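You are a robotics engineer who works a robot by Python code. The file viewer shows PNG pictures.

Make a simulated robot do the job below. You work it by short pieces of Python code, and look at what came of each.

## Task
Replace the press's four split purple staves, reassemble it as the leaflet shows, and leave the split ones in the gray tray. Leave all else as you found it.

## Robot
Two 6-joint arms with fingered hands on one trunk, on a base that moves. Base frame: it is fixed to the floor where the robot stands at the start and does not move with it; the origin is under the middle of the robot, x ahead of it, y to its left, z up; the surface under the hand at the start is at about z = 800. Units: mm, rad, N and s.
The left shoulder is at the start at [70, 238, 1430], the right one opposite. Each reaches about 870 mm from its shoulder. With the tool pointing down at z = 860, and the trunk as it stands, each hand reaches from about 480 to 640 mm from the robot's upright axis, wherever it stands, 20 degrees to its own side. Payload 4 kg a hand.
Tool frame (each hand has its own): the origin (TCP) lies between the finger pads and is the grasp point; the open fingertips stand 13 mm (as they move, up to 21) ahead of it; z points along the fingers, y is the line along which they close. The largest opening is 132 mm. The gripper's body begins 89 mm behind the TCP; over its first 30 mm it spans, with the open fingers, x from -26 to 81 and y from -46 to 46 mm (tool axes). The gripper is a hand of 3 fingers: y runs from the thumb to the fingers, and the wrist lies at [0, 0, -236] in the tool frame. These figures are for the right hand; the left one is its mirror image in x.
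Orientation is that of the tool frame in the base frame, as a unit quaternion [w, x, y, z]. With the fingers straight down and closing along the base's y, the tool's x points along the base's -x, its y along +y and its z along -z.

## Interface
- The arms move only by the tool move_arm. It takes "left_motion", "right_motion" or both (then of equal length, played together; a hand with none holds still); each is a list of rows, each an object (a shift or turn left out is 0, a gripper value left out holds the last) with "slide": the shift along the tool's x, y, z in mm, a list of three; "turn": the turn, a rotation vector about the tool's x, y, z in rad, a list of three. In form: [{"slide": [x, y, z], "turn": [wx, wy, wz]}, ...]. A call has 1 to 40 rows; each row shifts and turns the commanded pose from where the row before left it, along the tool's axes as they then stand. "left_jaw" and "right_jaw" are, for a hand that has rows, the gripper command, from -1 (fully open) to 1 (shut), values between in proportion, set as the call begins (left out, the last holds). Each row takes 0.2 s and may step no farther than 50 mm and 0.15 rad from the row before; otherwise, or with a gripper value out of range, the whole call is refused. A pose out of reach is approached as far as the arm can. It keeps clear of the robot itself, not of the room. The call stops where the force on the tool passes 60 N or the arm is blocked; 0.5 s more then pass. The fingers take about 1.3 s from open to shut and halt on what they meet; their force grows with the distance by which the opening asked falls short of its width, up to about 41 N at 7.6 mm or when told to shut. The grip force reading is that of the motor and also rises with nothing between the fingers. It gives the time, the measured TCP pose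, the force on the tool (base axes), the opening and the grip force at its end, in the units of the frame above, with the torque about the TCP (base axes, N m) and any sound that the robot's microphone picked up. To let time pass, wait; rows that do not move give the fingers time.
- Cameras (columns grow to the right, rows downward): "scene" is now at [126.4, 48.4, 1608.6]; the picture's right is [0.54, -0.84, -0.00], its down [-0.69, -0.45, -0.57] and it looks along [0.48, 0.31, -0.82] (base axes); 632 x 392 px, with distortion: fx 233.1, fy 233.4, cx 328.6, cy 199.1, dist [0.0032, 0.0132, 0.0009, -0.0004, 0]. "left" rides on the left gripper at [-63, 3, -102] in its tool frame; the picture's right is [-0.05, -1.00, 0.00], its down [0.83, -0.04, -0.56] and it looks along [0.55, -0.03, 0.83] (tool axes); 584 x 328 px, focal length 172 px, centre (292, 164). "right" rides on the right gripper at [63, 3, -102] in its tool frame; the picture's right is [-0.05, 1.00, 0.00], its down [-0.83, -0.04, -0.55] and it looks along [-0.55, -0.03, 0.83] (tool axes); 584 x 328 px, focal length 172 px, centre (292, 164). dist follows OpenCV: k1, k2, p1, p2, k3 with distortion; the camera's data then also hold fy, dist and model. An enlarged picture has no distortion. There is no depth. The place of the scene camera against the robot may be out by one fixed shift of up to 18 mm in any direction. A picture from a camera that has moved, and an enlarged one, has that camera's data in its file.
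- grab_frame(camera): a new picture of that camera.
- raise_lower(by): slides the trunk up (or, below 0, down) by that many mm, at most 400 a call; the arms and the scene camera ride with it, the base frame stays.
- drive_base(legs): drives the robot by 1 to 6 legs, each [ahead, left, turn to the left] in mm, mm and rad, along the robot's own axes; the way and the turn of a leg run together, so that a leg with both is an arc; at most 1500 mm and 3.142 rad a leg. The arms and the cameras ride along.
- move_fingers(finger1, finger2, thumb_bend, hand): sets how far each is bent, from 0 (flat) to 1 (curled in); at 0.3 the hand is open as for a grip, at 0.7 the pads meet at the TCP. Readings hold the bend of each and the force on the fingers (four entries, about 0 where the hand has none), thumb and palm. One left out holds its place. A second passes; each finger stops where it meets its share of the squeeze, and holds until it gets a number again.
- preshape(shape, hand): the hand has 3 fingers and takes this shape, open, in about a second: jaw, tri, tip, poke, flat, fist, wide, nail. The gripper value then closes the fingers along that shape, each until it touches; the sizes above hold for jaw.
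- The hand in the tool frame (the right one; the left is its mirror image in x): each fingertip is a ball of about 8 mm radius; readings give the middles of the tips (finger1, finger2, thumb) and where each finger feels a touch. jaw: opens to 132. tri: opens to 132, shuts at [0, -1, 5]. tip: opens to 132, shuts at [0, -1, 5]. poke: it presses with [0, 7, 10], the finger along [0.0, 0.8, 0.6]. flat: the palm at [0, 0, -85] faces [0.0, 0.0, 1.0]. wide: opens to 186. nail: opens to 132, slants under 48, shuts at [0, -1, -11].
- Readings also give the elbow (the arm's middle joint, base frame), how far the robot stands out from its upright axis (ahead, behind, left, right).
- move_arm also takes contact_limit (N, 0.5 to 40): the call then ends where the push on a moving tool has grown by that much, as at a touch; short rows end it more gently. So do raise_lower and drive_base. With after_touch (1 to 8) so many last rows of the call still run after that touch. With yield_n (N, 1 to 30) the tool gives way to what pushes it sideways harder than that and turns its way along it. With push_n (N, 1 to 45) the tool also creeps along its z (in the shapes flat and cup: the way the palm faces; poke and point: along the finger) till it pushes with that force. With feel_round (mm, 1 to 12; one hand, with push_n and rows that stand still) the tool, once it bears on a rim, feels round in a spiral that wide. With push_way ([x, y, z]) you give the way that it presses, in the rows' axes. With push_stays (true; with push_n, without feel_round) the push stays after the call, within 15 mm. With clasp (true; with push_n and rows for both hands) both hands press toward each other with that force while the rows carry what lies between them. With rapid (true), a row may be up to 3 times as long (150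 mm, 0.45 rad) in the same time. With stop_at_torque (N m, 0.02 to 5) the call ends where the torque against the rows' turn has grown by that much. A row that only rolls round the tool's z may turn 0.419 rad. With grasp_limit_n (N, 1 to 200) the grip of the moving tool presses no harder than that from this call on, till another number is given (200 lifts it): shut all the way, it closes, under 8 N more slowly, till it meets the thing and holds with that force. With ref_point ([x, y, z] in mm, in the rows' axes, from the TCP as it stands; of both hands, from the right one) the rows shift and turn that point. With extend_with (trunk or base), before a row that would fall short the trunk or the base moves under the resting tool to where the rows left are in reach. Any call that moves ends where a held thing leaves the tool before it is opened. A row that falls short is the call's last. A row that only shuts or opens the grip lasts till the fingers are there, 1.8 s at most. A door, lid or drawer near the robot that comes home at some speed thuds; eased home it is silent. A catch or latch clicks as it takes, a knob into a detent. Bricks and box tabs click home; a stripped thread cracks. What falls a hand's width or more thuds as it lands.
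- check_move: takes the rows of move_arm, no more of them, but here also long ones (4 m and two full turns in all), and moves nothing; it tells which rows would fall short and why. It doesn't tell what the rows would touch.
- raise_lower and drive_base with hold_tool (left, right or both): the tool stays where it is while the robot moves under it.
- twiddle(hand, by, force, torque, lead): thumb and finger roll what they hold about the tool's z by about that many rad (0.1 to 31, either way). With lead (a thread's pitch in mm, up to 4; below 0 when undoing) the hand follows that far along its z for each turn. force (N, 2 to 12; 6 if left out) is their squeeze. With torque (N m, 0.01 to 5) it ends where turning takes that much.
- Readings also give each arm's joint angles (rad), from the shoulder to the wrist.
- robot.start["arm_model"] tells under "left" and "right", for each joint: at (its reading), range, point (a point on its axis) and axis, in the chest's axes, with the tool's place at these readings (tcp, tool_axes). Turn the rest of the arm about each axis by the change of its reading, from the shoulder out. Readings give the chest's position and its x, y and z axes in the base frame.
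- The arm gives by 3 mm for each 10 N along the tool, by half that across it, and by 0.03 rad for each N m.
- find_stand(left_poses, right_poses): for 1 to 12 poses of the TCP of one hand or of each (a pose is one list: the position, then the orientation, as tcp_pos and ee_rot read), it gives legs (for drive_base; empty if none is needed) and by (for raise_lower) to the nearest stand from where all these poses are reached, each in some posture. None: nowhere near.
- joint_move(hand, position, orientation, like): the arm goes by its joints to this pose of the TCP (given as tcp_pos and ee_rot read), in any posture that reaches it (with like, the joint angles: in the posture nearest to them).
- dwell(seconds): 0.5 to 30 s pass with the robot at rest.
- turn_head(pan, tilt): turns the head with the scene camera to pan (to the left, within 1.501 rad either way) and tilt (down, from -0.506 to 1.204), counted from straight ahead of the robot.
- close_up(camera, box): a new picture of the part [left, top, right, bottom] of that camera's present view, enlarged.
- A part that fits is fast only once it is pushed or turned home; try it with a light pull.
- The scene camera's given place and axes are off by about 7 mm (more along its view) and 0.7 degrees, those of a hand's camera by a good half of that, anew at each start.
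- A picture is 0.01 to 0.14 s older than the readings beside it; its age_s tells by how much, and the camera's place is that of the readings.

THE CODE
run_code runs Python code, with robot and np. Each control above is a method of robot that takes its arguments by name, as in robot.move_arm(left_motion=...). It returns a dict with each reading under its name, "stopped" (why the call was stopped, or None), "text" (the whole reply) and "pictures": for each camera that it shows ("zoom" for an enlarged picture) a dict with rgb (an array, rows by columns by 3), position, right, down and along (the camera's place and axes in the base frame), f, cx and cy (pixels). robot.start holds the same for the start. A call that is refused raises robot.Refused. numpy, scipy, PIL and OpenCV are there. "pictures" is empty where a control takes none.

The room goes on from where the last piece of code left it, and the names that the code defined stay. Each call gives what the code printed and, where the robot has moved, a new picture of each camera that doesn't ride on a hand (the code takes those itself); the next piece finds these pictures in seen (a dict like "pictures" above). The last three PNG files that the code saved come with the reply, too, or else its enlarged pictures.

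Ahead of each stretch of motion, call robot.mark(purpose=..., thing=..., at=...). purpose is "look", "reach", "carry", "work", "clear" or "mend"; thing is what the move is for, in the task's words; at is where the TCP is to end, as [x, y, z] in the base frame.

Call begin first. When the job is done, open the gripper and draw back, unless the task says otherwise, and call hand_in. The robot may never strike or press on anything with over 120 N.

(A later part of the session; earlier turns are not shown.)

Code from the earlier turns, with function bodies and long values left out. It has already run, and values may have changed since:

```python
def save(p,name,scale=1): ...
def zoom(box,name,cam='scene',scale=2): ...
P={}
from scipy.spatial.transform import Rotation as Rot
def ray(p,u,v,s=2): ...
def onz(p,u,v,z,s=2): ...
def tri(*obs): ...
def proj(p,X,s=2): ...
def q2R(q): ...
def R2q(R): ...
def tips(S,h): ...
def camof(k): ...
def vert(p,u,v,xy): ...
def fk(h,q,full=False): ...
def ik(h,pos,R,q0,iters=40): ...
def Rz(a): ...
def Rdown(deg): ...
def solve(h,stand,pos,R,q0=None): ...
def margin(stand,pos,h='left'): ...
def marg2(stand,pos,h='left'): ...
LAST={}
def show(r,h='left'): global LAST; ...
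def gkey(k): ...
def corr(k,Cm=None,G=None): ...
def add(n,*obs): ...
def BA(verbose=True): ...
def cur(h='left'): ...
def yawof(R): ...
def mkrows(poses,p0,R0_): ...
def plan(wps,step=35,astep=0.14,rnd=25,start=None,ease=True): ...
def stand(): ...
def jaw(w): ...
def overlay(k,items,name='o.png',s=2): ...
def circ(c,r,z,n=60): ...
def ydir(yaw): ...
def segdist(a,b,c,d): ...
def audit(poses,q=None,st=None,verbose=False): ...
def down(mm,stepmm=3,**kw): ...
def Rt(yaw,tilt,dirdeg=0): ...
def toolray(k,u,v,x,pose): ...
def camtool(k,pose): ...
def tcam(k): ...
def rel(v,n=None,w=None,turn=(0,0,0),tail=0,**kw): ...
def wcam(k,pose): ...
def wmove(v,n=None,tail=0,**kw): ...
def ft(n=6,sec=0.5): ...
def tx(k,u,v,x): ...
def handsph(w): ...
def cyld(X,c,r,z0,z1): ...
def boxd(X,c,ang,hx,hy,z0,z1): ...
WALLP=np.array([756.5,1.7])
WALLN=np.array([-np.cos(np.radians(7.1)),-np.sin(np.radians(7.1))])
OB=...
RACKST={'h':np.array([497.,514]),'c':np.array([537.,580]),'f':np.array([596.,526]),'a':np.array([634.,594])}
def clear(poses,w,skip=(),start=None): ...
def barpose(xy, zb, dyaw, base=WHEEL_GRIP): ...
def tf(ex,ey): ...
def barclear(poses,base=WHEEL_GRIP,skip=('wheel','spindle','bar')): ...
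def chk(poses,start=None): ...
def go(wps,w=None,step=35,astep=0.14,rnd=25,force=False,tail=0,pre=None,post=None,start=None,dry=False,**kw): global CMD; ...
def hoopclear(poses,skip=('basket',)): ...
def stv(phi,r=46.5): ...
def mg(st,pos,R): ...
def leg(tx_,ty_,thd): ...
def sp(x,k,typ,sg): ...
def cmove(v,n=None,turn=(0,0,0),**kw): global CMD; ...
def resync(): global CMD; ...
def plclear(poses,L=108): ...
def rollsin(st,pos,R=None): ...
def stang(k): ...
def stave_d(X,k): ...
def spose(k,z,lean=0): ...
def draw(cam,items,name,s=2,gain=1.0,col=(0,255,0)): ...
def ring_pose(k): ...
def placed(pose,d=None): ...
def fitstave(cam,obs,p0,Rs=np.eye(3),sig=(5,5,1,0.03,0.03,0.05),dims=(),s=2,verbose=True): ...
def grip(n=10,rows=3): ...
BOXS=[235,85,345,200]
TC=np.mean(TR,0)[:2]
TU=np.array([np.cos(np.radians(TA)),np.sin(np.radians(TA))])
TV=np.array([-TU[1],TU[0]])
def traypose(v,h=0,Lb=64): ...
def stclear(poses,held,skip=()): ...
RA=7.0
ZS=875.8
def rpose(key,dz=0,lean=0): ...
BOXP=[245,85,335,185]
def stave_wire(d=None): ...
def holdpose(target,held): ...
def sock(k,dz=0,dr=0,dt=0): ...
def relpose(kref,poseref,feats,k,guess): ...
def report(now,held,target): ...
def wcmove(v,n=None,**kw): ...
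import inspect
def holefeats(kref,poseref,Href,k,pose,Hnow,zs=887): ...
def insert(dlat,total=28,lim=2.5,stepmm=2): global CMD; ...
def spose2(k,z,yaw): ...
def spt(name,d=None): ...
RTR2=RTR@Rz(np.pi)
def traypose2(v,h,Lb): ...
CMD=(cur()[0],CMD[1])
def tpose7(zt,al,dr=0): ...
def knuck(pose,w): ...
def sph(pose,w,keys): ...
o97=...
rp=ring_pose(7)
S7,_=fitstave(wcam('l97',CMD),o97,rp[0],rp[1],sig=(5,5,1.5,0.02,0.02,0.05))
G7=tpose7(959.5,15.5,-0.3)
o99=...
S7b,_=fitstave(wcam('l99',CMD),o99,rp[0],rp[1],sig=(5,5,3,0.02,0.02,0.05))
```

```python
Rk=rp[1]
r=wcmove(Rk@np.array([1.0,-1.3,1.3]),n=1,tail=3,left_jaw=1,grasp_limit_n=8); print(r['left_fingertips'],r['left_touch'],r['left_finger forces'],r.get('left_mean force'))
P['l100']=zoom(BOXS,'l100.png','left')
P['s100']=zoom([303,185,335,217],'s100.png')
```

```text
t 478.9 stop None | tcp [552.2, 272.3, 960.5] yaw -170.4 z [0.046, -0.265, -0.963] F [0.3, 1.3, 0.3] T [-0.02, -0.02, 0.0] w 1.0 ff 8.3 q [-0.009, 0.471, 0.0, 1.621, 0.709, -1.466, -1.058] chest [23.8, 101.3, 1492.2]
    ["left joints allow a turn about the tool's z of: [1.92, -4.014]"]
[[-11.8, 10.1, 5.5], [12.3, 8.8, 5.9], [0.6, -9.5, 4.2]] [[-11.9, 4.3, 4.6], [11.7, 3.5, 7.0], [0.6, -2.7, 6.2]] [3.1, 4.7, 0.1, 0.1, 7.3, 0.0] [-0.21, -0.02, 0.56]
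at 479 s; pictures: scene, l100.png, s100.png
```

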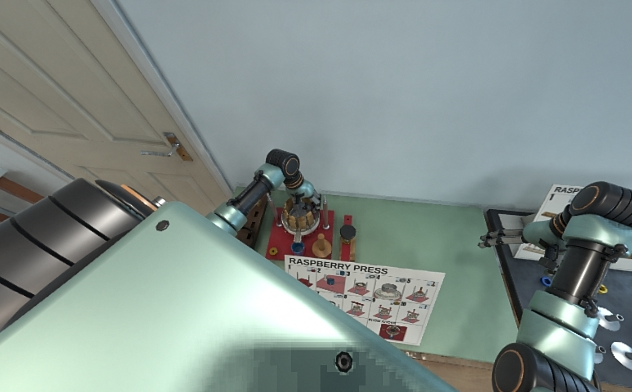

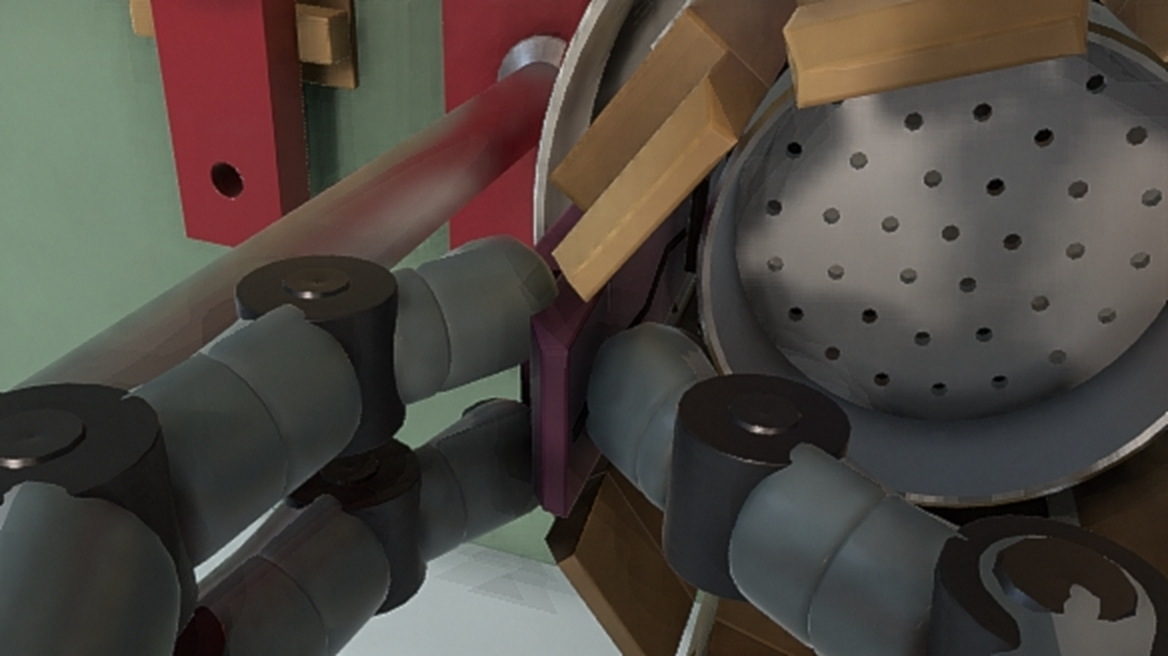

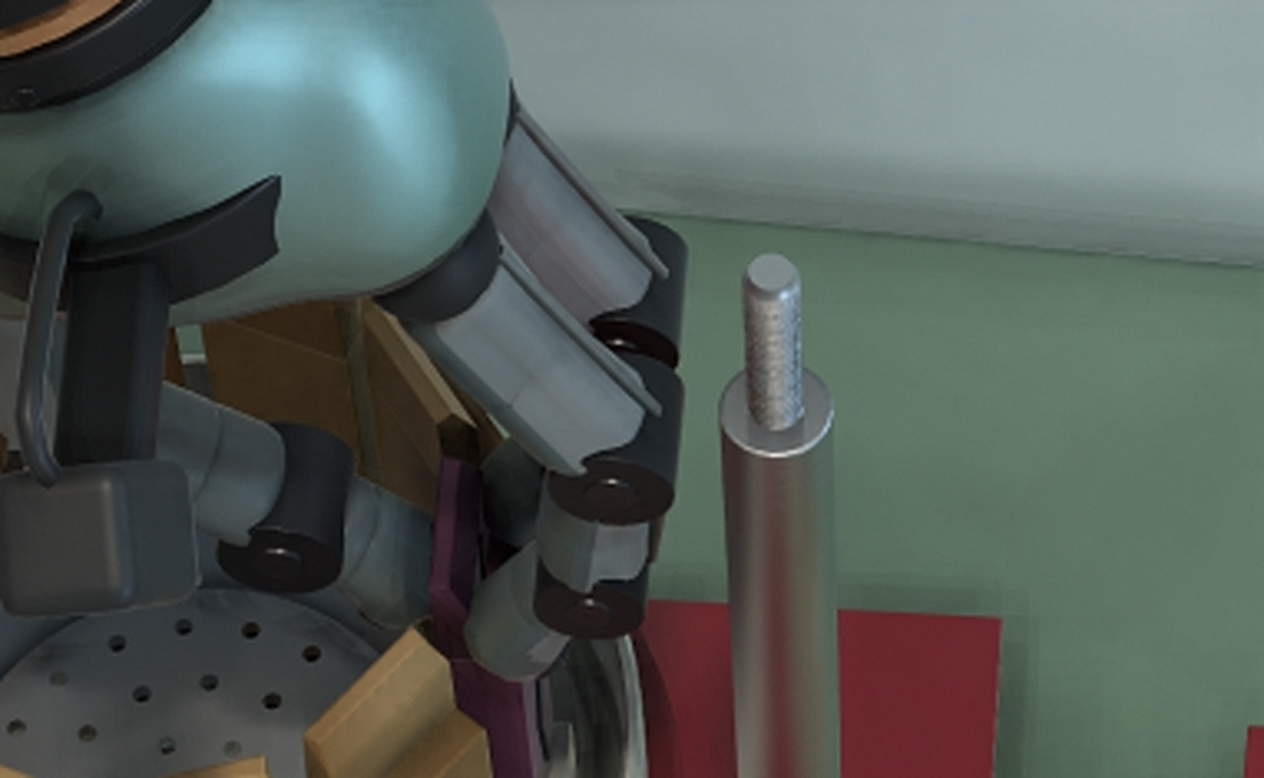

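```python
off7=CMD[0]-tpose7(958.2,15.5,-1.6)[0]; print(off7)
def tp7(dz,al,dr): p,R=tpose7(958.2+dz,al,dr); return p+off7,R
post=[tp7(3,14.8,-1.9),tp7(7,13.5,-2.6),tp7(11,12,-3.4),tp7(15,10.5,-4.4),tp7(19,9,-5.4),tp7(24,8,-6),tp7(30,7.5,-6.5)]
print([knuck(p,2) for p in post])
robot.mark(purpose='work',thing='last split purple stave',at=[float(x) for x in post[-1][0]])
r=go([],post=post,start=CMD,contact_limit=5); print(r['left_fingertips'],r['left_touch'],r['left_finger forces'])
P['l101']=zoom(BOXS,'l101.png','left')
P['s101']=zoom([299,182,335,226],'s101.png')
```

```text
[0.99 0.17 0.  ]
[5.1, 5.4, 4.8, 4.4, 4.1, 3.8, 3.9]
audit: n 7 err 0.0000 roll min 0.42 elbow min 1.62 pitch min -1.67 q6 -1.06..-1.01 leaflet 166
t 480.8 stop None | tcp [552.1, 275.8, 992.1] yaw -170.6 z [0.021, -0.132, -0.991] F [0.7, -0.7, 0.5] T [-0.08, -0.01, 0.02] w 1.3 ff 7.5 q [0.044, 0.433, 0.0, 1.709, 0.553, -1.667, -1.0] chest [23.5, 100.8, 1492.2]
    ["left joints allow a turn about the tool's z of: [1.92, -4.014]"]
[[-11.6, 7.9, 5.4], [12.3, 8.8, 5.9], [-0.2, -8.8, 4.1]] [[-12.9, 6.5, 11.3], [9.8, 6.2, 12.3], [-0.2, -3.6, 4.9]] [3.0, 5.4, 0.0, 0.1, 6.1, 0.0]
at 481 s; pictures: scene, l101.png, s101.png
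```

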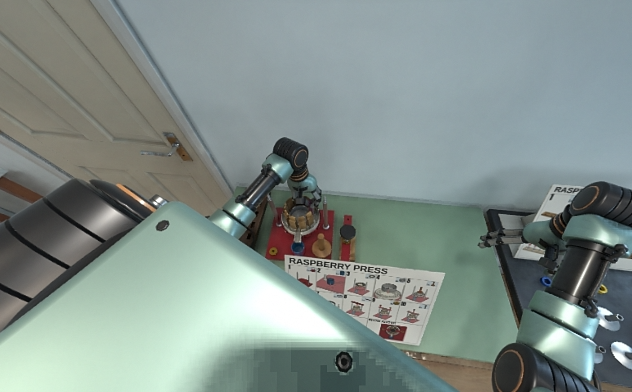

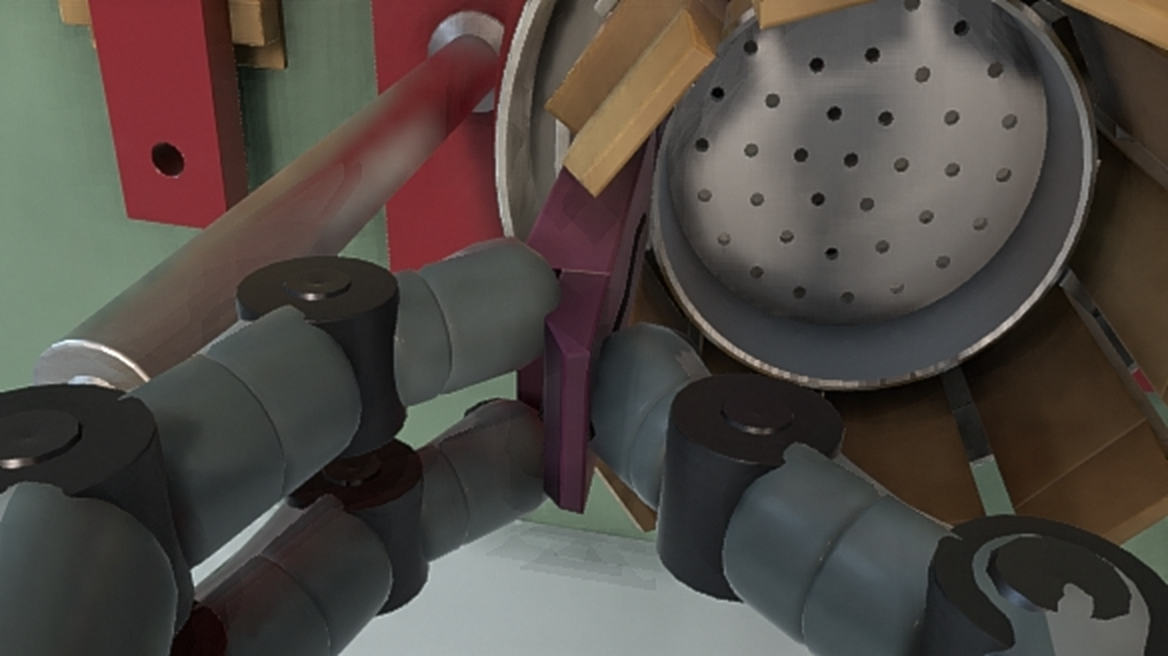

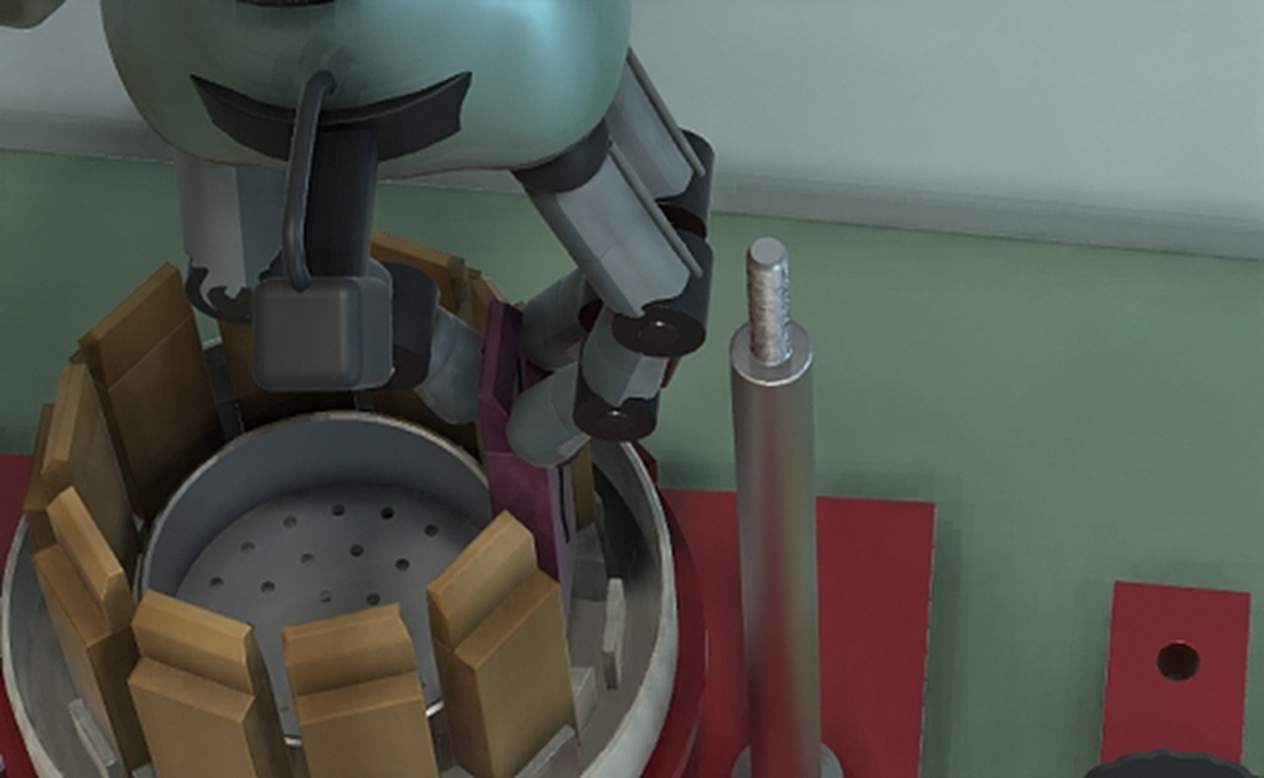

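```python
o101=[('nsi',610,272),('nst',563,270),('nch',546,320),('nto',563,351),('nti',588,355),('fto',559,510),('fti',583,513),('fch',545,492)]
H7,_=fitstave(tcam('l101'),o101,np.array([0,2,14.]),sig=(5,5,3,0.2,0.05,0.1))
OB.pop('st7',None)
foot=H7[0]+H7[1]@[0,0,68]; print('foot in tool',foot,'world',CMD[0]+CMD[1]@foot)
Lb=foot[2]
b=np.array([*(TC+60*TV-40*TU),803+8.5+12]); tgt=(b-RTR2@np.array([0,foot[1]*0.5,Lb+3]),RTR2); print(tgt[0])
wps=[(CMD[0]+[-2,2,72],Rt(-170.5,5,279.5)),([480,310,1062],Rt(-171,6,200)),([400,385,990],Rt(-172,20,187)),([320,490,925],Rt(-172,38,187)),tgt]
poses=go(wps,step=30,astep=0.13,rnd=18,dry=True,start=CMD)
clear(poses,[2],start=CMD); stclear([CMD]+poses,H7)
print([round(rollsin(stand(),p,R)[0],2) for p,R in poses])
draw(tcam('l101'),placed(H7),'o.png',gain=1.4)
```

```text
stave at [-0.58  1.02 13.42] rot deg [ 8.2  -2.09 -0.94] {} rms px 1.3
foot in tool [-3.13 -8.66 80.68] world [548.4  274.28 912.12]
[252.76 544.32 882.67]
audit: n 19 err 0.0001 roll min 0.44 elbow min 1.09 pitch min -1.91 q6 -1.53..-0.79 leaflet 130
clear: {'postR': (6.7, 0), 'st6': (16.7, 0), 'st8': (16.2, 0)}
stave clear {'pan': (15.2, 0), 'st6': (-0.5, 2), 'st8': (7.6, 0), 'sieve': (1.3, 0), 'st5': (9.9, 4), 'st4': (9.7, 5)}
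[0.43, 0.45, 0.48, 0.52, 0.57, 0.62, 0.66, 0.69, 0.71, 0.72, 0.74, 0.74, 0.74, 0.73, 0.72, 0.71, 0.7, 0.68, 0.67]
at 481 s; pictures: scene, o.png
```

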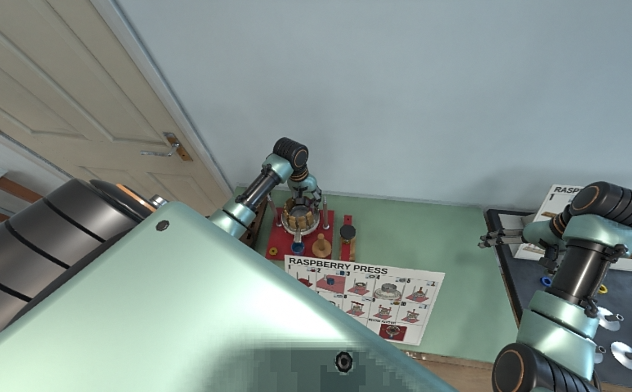

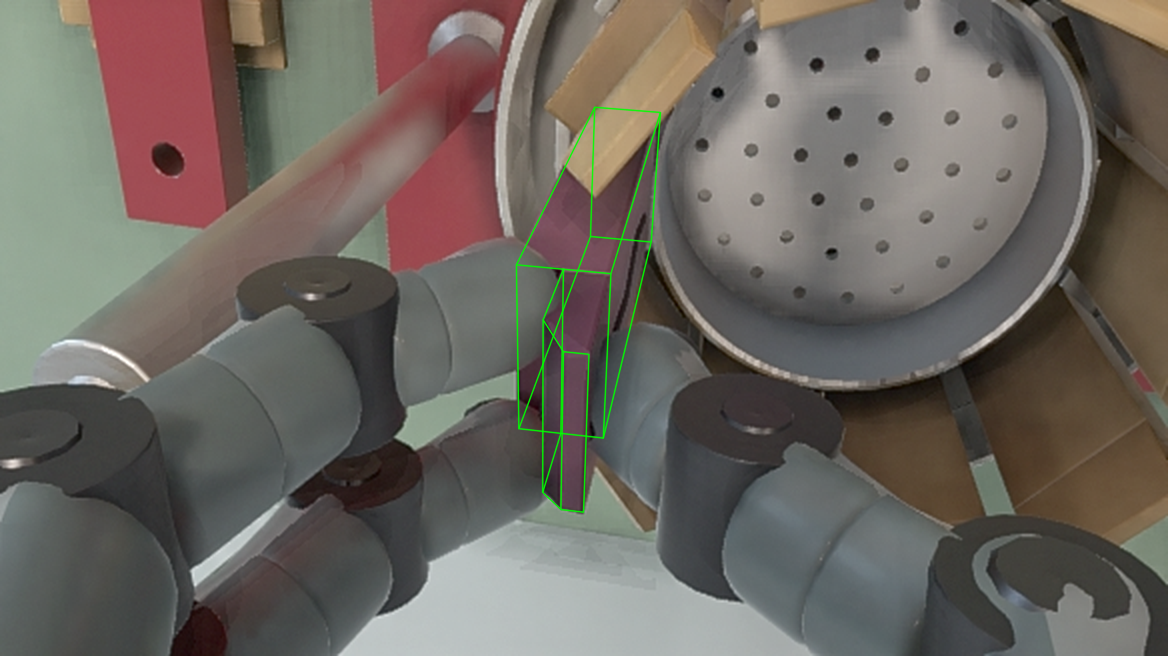

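```python
b=np.array([*(TC+58*TV-38*TU),803+8.5+11]); tgt=holdpose((b-68*RTR2[:,2],RTR2),H7); print(tgt[0])
wps=[(CMD[0]+[1.5,-1.5,80],CMD[1]),([490,305,1070],Rt(-171,7,220)),([400,385,995],Rt(-172,20,195)),([320,490,925],Rt(-172,38,193)),tgt]
poses=go(wps,step=28,astep=0.13,rnd=14,dry=True,start=CMD)
clear(poses,[2],start=CMD); stclear([CMD]+poses,H7)
for p,R in poses[:7]: print(p)
```

```text
[252.38 549.56 879.79]
audit: n 21 err 0.0001 roll min 0.44 elbow min 1.00 pitch min -1.88 q6 -1.63..-0.78 leaflet 131
clear: {'postR': (6.6, 0), 'st6': (16.6, 0), 'st8': (16.0, 0)}
stave clear {'pan': (14.9, 0), 'st6': (5.8, 2), 'st8': (7.3, 0), 'sieve': (1.1, 0), 'st5': (15.3, 5), 'st4': (14.8, 6)}
[ 551.42  276.46 1006.6 ]
[ 551.92  275.96 1033.34]
[ 552.4   275.47 1060.08]
[ 535.24  283.5  1072.34]
[ 511.11  294.96 1071.09]
[ 488.03  307.44 1067.06]
[ 470.42  322.4  1053.69]
at 481 s; pictures: scene
```

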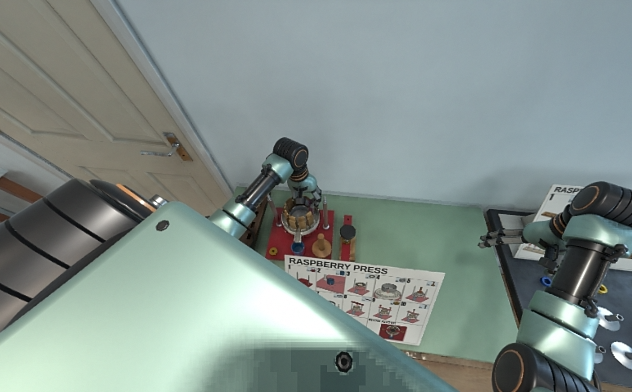

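```python
robot.mark(purpose='carry',thing='last split purple stave',at=[float(x) for x in tgt[0]-[0,0,11]])
r=go(wps,step=28,astep=0.13,rnd=14,start=CMD,grasp_limit_n=10,left_jaw=1); print(r['left_fingertips'],r['left_touch'],r['left_finger forces'])
P['l102']=zoom([150,40,430,240],'l102.png','left')
P['s102']=zoom([278,190,324,240],'s102.png')
```

```text
audit: n 21 err 0.0001 roll min 0.44 elbow min 1.00 pitch min -1.88 q6 -1.63..-0.78 leaflet 131
t 485.5 stop None | tcp [253.2, 548.9, 876.1] yaw -167.6 z [-0.646, -0.23, -0.727] F [-0.1, -0.2, -0.4] T [-0.01, 0.0, 0.02] w 0.8 ff 9.4 q [-0.372, 0.782, 0.0, 1.011, 1.168, -1.599, -1.625] chest [23.2, 102.1, 1492.4]
    ["left joints allow a turn about the tool's z of: [1.396, -4.538]"]
[[-11.6, 7.9, 5.4], [11.4, 8.4, 4.9], [0.1, -8.2, 4.2]] [[-11.9, 5.0, 6.4], [9.9, 5.0, 8.4], [-0.3, -3.1, 5.1]] [3.9, 5.5, 0.0, 0.0, 9.3, 0.1]
at 486 s; pictures: scene, l102.png, s102.png
```

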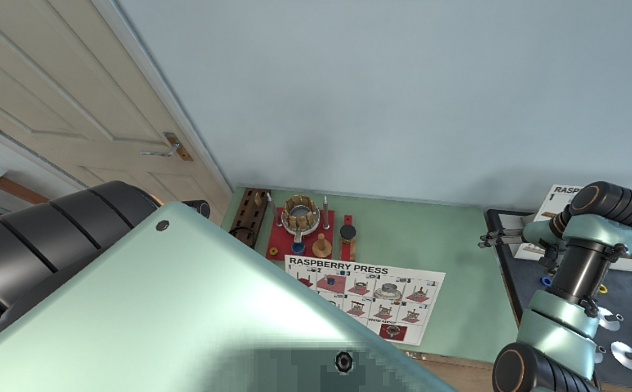

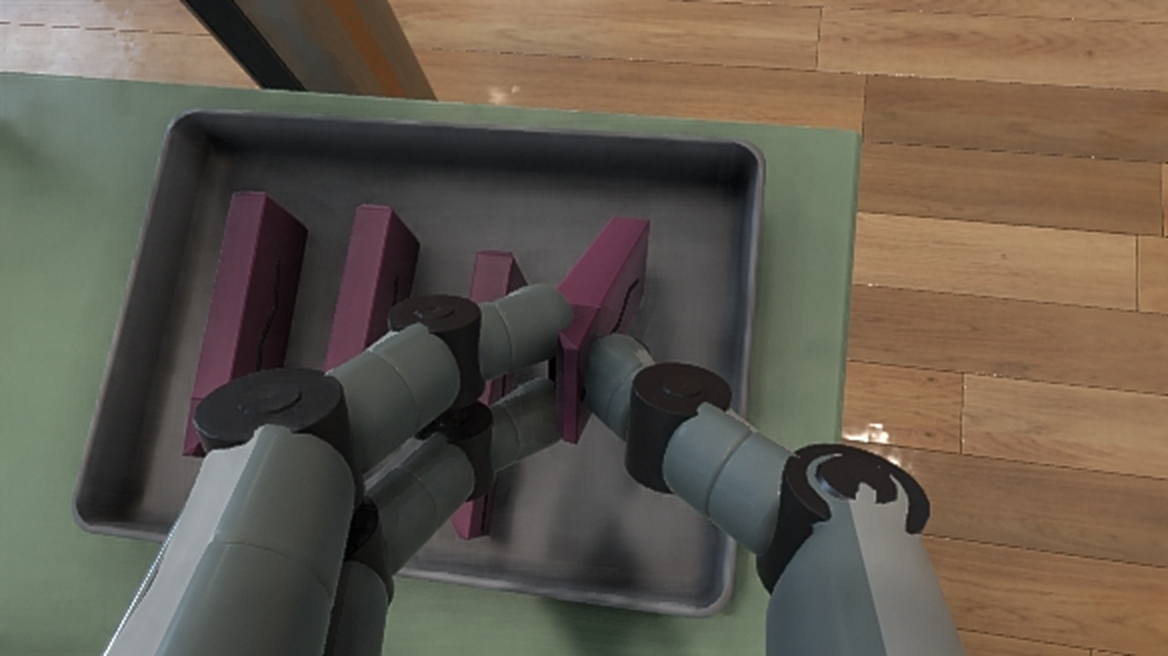

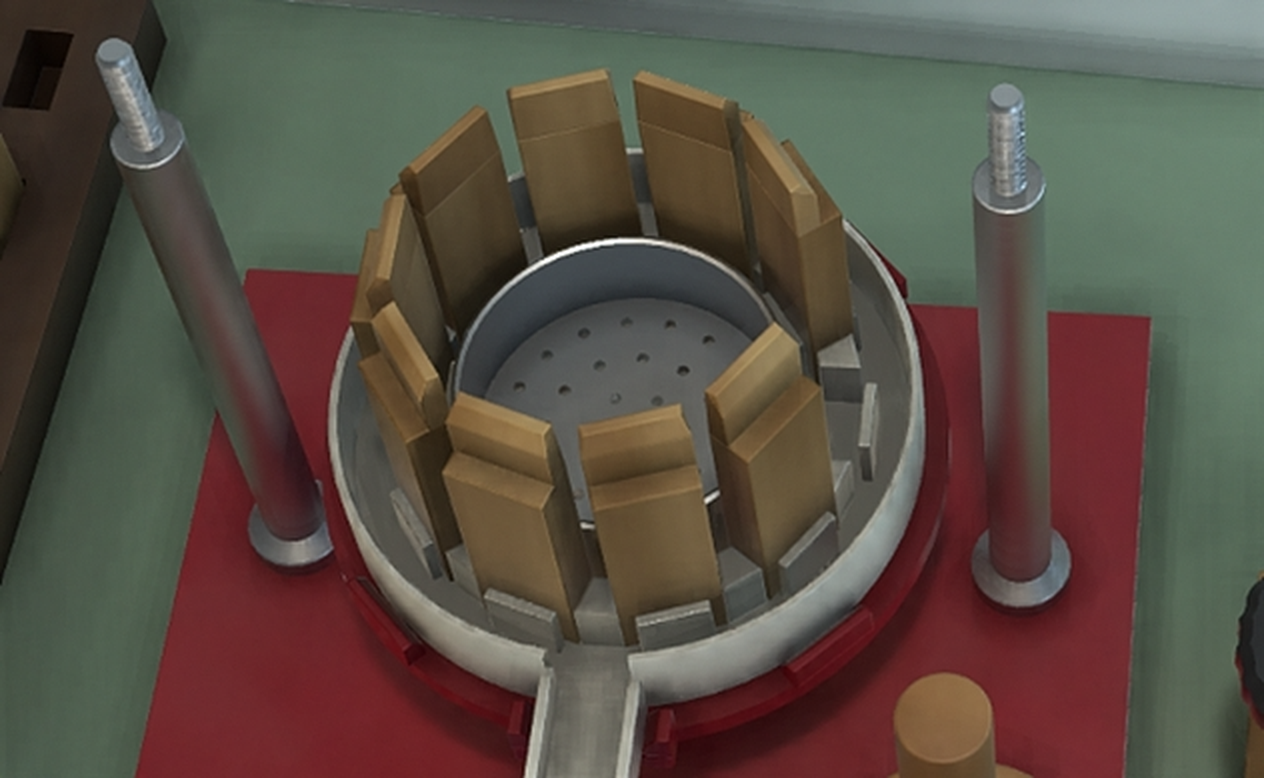

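```python
P['l103']=zoom(BOXS,'l103.png','left')
r=down(20,2,contact_limit=1.6)
CMD=(cur()[0],CMD[1])
robot.mark(purpose='clear',thing='last split purple stave',at=[float(x) for x in CMD[0]])
r=robot.move_arm(left_motion=[{}]*3,left_jaw=jaw(20)); show(r)
P['l104']=zoom([150,40,430,240],'l104.png','left')
```

```text
t 487.2 stop stopped in row 6 (left hand): the force on the tool changed by as much as was asked; the commanded pose now lies on the row's line, as far along as the tool got | tcp [253.6, 549.4, 869.5] yaw -167.5 z [-0.646, -0.229, -0.728] F [-0.1, -0.8, -0.5] T [0.0, 0.02, -0.01] w 1.2 ff 9.7 q [-0.344, 0.761, 0.0, 0.969, 1.138, -1.593, -1.648] chest [23.1, 102.2, 1492.4]
    ["left joints allow a turn about the tool's z of: [1.222, -4.538]", "stopped in row 6 (left hand): the force on the tool changed by as much as was asked; the commanded pose now lies on the row's line, as far along as the tool got"]
t 488.7 stop None | tcp [253.8, 549.4, 869.6] yaw -167.5 z [-0.646, -0.229, -0.728] F [0.0, 0.1, -0.8] T [0.02, 0.0, 0.0] w 20.6 ff 0.1 q [-0.344, 0.763, 0.0, 0.969, 1.138, -1.593, -1.648] chest [23.3, 102.0, 1492.4]
    ["left joints allow a turn about the tool's z of: [1.222, -4.538]"]
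at 489 s; pictures: scene, l103.png, l104.png
```

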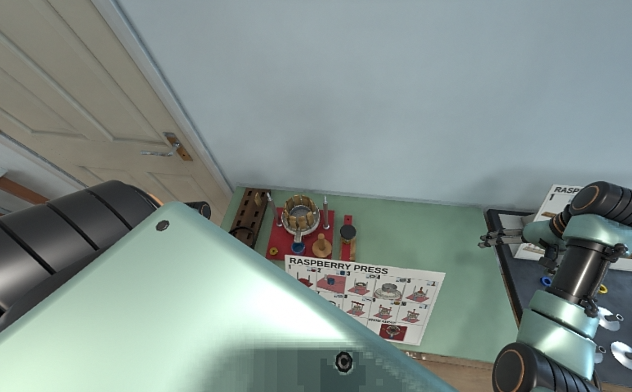

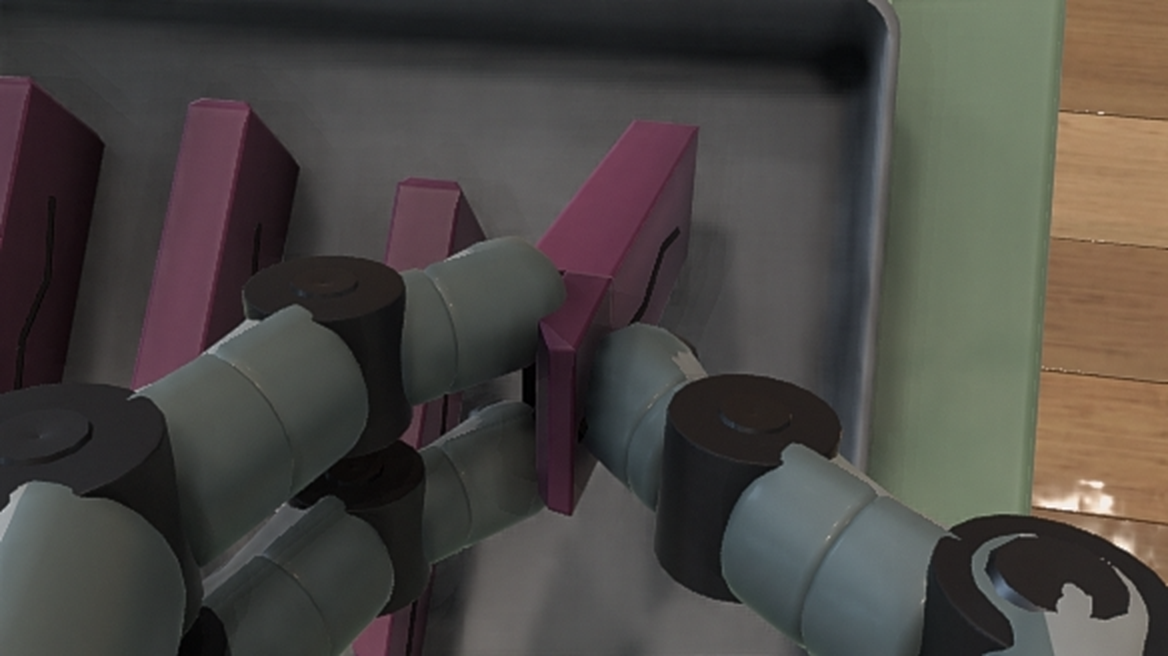

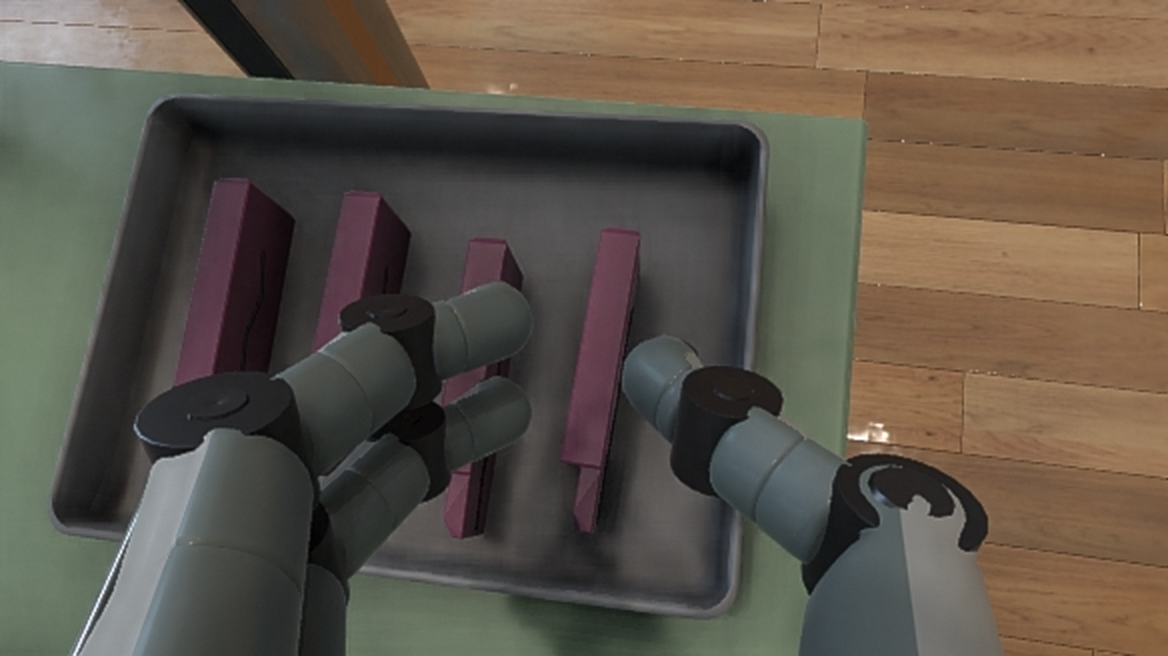

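```python
o103=[('nbo',634,122),('nbi',698,126),('nsi',611,278),('nch',540,320),('nto',550,347),('nti',574,350),('fto',547,510),('fti',571,514)]
H7b,_=fitstave(tcam('l103'),o103,np.array([0,2,14.]),sig=(5,5,3,0.3,0.05,0.1))
for t in [[-11.6, 7.9, 5.4], [11.4, 8.4, 4.9], [0.1, -8.2, 4.2],[-11.9, 5.0, 6.4], [9.9, 5.0, 8.4], [-0.3, -3.1, 5.1]]:
    print(t,np.round(H7b[1].T@(np.array(t)-H7b[0]),1),np.round(H7[1].T@(np.array(t)-H7[0]),1))
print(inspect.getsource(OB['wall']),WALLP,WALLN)
UF=np.array([*ydir(RA),0])
def fpose(zt,al,lean=0,dr=0):
    R=Rot.from_rotvec(np.radians(lean)*np.array([np.sin(np.radians(RA)),-np.cos(np.radians(RA)),0])).as_matrix()@Rt(RA,al,RA+90)
    tip=np.array([*RACKST['f'],ZS+zt])+(-3+dr)*UF
    return tip-R@[0,-0.6,5],R
for al in (0,8,12,15):
    ps=[fpose(z,al) for z in (38,20,9)]; print(al,end=' '); audit(ps,q=np.array([0,0.7,0,1.0,0.7,-1,1.5])); clear(ps,[20],start=ps[0])
```

```text
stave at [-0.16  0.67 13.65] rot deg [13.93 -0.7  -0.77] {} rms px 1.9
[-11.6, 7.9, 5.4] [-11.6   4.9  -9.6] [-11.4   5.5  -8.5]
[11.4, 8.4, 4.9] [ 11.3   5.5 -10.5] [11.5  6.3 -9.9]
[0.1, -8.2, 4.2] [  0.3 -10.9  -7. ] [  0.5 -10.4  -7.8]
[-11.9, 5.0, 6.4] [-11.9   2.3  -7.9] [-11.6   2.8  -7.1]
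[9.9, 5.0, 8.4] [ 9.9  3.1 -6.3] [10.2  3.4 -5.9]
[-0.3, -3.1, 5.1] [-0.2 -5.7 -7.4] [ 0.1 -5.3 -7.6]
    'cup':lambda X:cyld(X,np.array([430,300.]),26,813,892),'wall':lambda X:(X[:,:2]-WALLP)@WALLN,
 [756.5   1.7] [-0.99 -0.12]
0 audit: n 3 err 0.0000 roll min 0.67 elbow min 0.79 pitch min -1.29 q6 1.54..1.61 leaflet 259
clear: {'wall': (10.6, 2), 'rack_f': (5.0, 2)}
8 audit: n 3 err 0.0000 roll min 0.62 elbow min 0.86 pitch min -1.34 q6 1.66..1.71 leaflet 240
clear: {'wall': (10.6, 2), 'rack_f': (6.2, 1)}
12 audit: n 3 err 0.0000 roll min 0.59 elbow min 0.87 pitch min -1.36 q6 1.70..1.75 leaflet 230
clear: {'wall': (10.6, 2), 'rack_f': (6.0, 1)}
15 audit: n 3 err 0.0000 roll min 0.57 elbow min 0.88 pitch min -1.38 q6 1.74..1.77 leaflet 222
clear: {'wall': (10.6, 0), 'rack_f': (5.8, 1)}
at 489 s; pictures: none, as the robot has not moved
```

```python
p1,R1=CMD
F0=fpose(40,15.5,3)
wps=[([315,540,890],Rt(-138,34,187)),([400,535,905],Rt(-90,20,175)),([495,528,920],Rt(-42,13,135)),F0]
poses=go(wps,step=30,astep=0.148,rnd=30,dry=True,start=CMD)
clear(poses,[20],start=CMD); print([round(rollsin(stand(),p,R)[0],2) for p,R in poses])
robot.mark(purpose='reach',thing='last spare stave in the rack',at=[float(x) for x in F0[0]])
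assert max(rollsin(stand(),p,R)[0] for p,R in poses)<0.9
r=go(wps,step=30,astep=0.148,rnd=30,start=CMD)
P['l105']=zoom(BOXP,'l105.png','left')
rf=(np.array([*RACKST['f'],ZS]),Rdown(RA))
draw(wcam('l105',CMD),placed(rf),'o.png',gain=1.5)
```

```text
audit: n 24 err 0.0000 roll min 0.62 elbow min 0.97 pitch min -1.60 q6 -1.57..1.82 leaflet 237
clear: {'rack_f': (13.0, 22), 'wall': (16.2, 23)}
[0.69, 0.7, 0.71, 0.72, 0.72, 0.73, 0.74, 0.75, 0.76, 0.76, 0.75, 0.75, 0.75, 0.74, 0.73, 0.72, 0.7, 0.69, 0.68, 0.66, 0.64, 0.62, 0.6, 0.59]
audit: n 24 err 0.0000 roll min 0.62 elbow min 0.97 pitch min -1.60 q6 -1.57..1.82 leaflet 237
t 494.1 stop None | tcp [598.5, 523.4, 922.1] yaw 8.2 z [0.016, 0.267, -0.964] F [0.0, 0.0, -1.2] T [0.0, -0.01, -0.01] w 20.4 ff 0.0 q [0.136, 0.641, 0.0, 1.138, 0.372, -1.368, 1.838] chest [22.6, 102.0, 1492.2]
    ["left joints allow a turn about the tool's z of: [4.712, -1.047]"]
at 494 s; pictures: scene, l105.png, o.png
```

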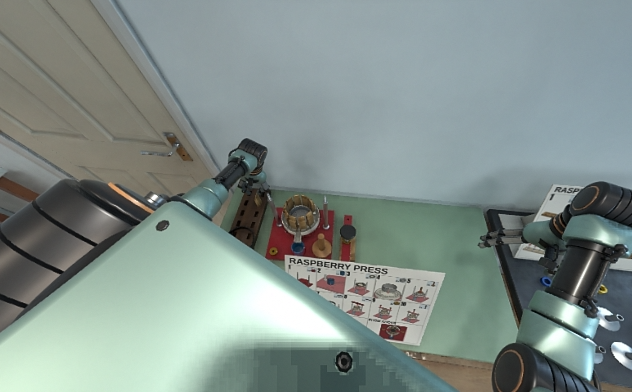

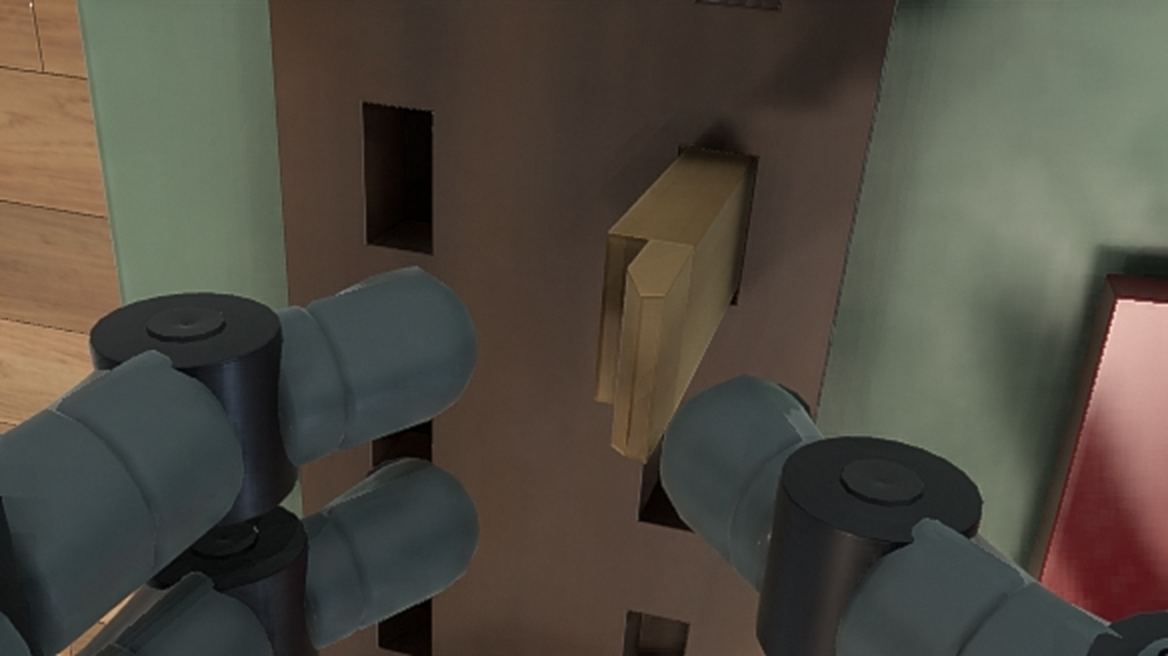

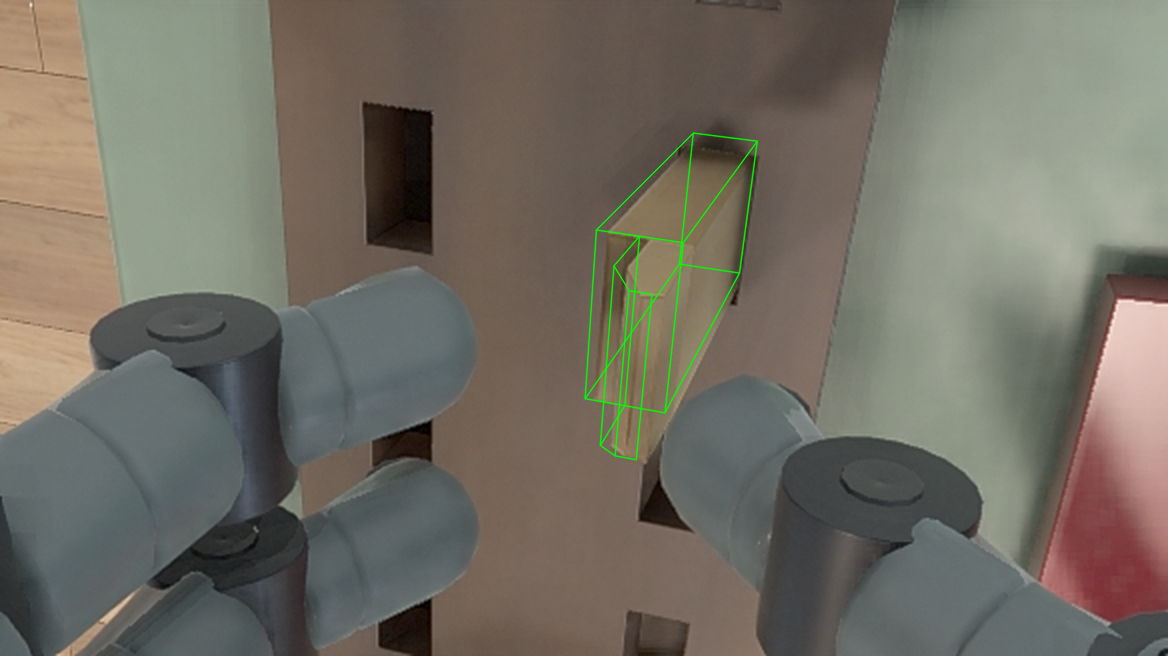

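```python
o105=[('nso',608,232),('nst',650,239),('nsi',693,246),('fso',596,401),('nch',626,268),('nto',639,294),('nti',664,297),('fch',612,446),('fto',625,457),('fti',647,462)]
SF,_=fitstave(wcam('l105',CMD),o105,rf[0],rf[1],sig=(5,5,2,0.02,0.02,0.05)); dF=SF[0]-rf[0]; print(dF)
G=fpose(9.3,15.5,3); G=(G[0]+dF*[1,0.7,0.3],G[1])
robot.mark(purpose='reach',thing='last spare stave in the rack',at=[float(x) for x in G[0]])
r=go([G],step=10,start=CMD)
P['l106']=zoom(BOXS,'l106.png','left')
```

```text
stave at [597.61 524.83 874.77] rot deg [ 0.34 -0.06 -0.08] {} rms px 0.7
[-0.29 -1.37 -1.03]
audit: n 5 err 0.0000 roll min 0.57 elbow min 0.96 pitch min -1.34 q6 1.79..1.81 leaflet 220
t 495.3 stop None | tcp [597.2, 523.1, 891.2] yaw 8.0 z [0.014, 0.269, -0.963] F [0.3, 0.6, -0.4] T [-0.04, -0.02, 0.01] w 20.4 ff 0.0 q [0.182, 0.586, 0.0, 1.004, 0.321, -1.276, 1.803] chest [22.9, 101.8, 1492.2]
    ["left joints allow a turn about the tool's z of: [4.712, -1.222]"]
at 495 s; pictures: scene, l106.png
```

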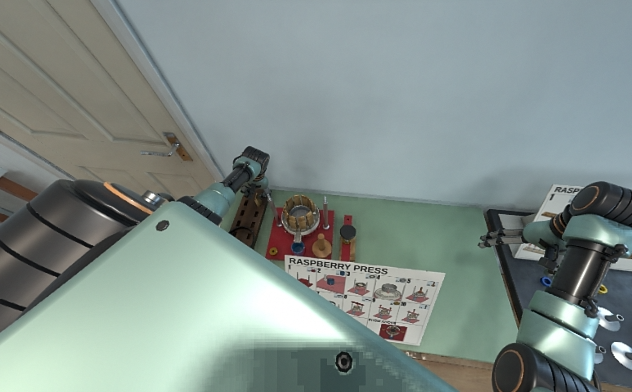

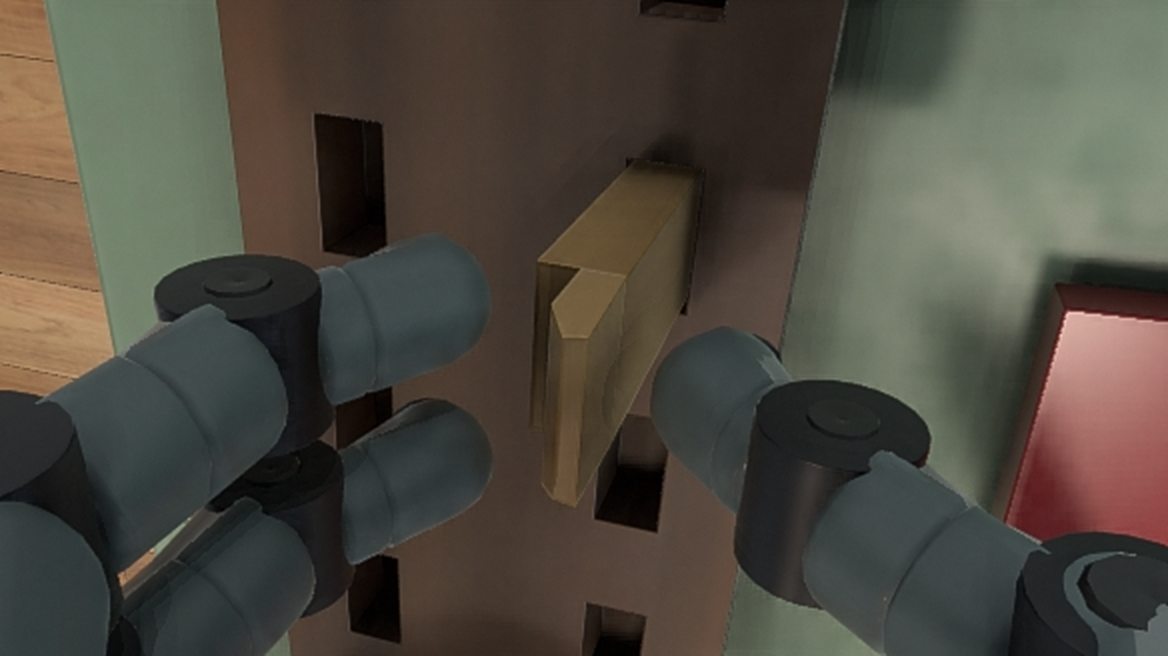

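```python
o106=[('nso',539,261),('nst',581,269),('nsi',626,276),('fso',532,427),('nch',551,305),('nto',564,337),('nti',589,338),('fch',542,484),('fto',553,500),('fti',576,506)]
SFb,_=fitstave(wcam('l106',CMD),o106,rf[0],rf[1],sig=(5,5,3,0.02,0.02,0.05))
for t in LAST['left_fingertips']+[[0,9,5.5],[0,-9.5,4.2]]:
    print(t, np.round(SFb[1].T@(CMD[0]+CMD[1]@np.array(t)-SFb[0]),1))
```

```text
stave at [597.57 524.83 874.3 ] rot deg [ 0.08 -0.14  0.3 ] {} rms px 1.0
[-12.3, 18.1, 5.0] [-12.1  15.5 -16.1]
[12.4, 18.7, 5.3] [ 12.6  16.  -14.8]
[0.2, -18.9, 4.0] [ -0.2 -20.5  -6.5]
[0, 9, 5.5] [  0.    6.8 -12.6]
[0, -9.5, 4.2] [ -0.3 -11.4  -8.9]
at 495 s; pictures: none, as the robot has not moved
```

```python
r=wcmove(rf[1]@np.array([0,-0.7,1.5]),n=1,tail=3,left_jaw=1,grasp_limit_n=10); print(r['left_fingertips'],r['left_touch'],r['left_finger forces'],r.get('left_mean force'))
robot.mark(purpose='carry',thing='last spare stave',at=[float(x) for x in CMD[0]+[0,0,28]])
r=wcmove((0,0,28),n=4,contact_limit=6); print(r['left_fingertips'],r['left_touch'],r['left_finger forces'])
P['l107']=zoom(BOXS,'l107.png','left')
```

```text
t 496.6 stop None | tcp [598.3, 522.1, 889.2] yaw 8.0 z [0.016, 0.267, -0.964] F [0.0, 0.1, 1.0] T [-0.01, 0.02, -0.02] w 3.7 ff 9.4 q [0.183, 0.585, 0.0, 1.0, 0.318, -1.272, 1.803] chest [22.8, 101.9, 1492.2]
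    ["left joints allow a turn about the tool's z of: [4.712, -1.222]"]
[[-11.7, 10.5, 4.9], [11.5, 9.8, 5.0], [-0.5, -10.3, 4.3]] [[-12.9, 5.4, 2.4], [10.6, 4.0, 4.0], [0.8, -2.6, 5.7]] [2.2, 3.0, 0.0, 0.0, 5.3, 0.0] [-0.25, -0.05, 0.03]
t 498.1 stop None | tcp [598.9, 522.3, 918.1] yaw 8.0 z [0.016, 0.267, -0.964] F [0.1, -1.0, 0.6] T [-0.03, 0.02, 0.0] w 3.2 ff 9.4 q [0.143, 0.632, 0.0, 1.122, 0.363, -1.358, 1.831] chest [22.7, 102.1, 1492.2]
    ["left joints allow a turn about the tool's z of: [4.712, -1.047]"]
[[-12.2, 9.5, 5.2], [12.3, 9.7, 5.5], [-0.4, -8.7, 3.8]] [[-12.7, 4.6, 2.8], [11.0, 3.5, 4.6], [0.8, -1.8, 4.8]] [3.9, 4.6, 0.0, 0.0, 8.0, 0.0]
at 498 s; pictures: scene, l107.png
```

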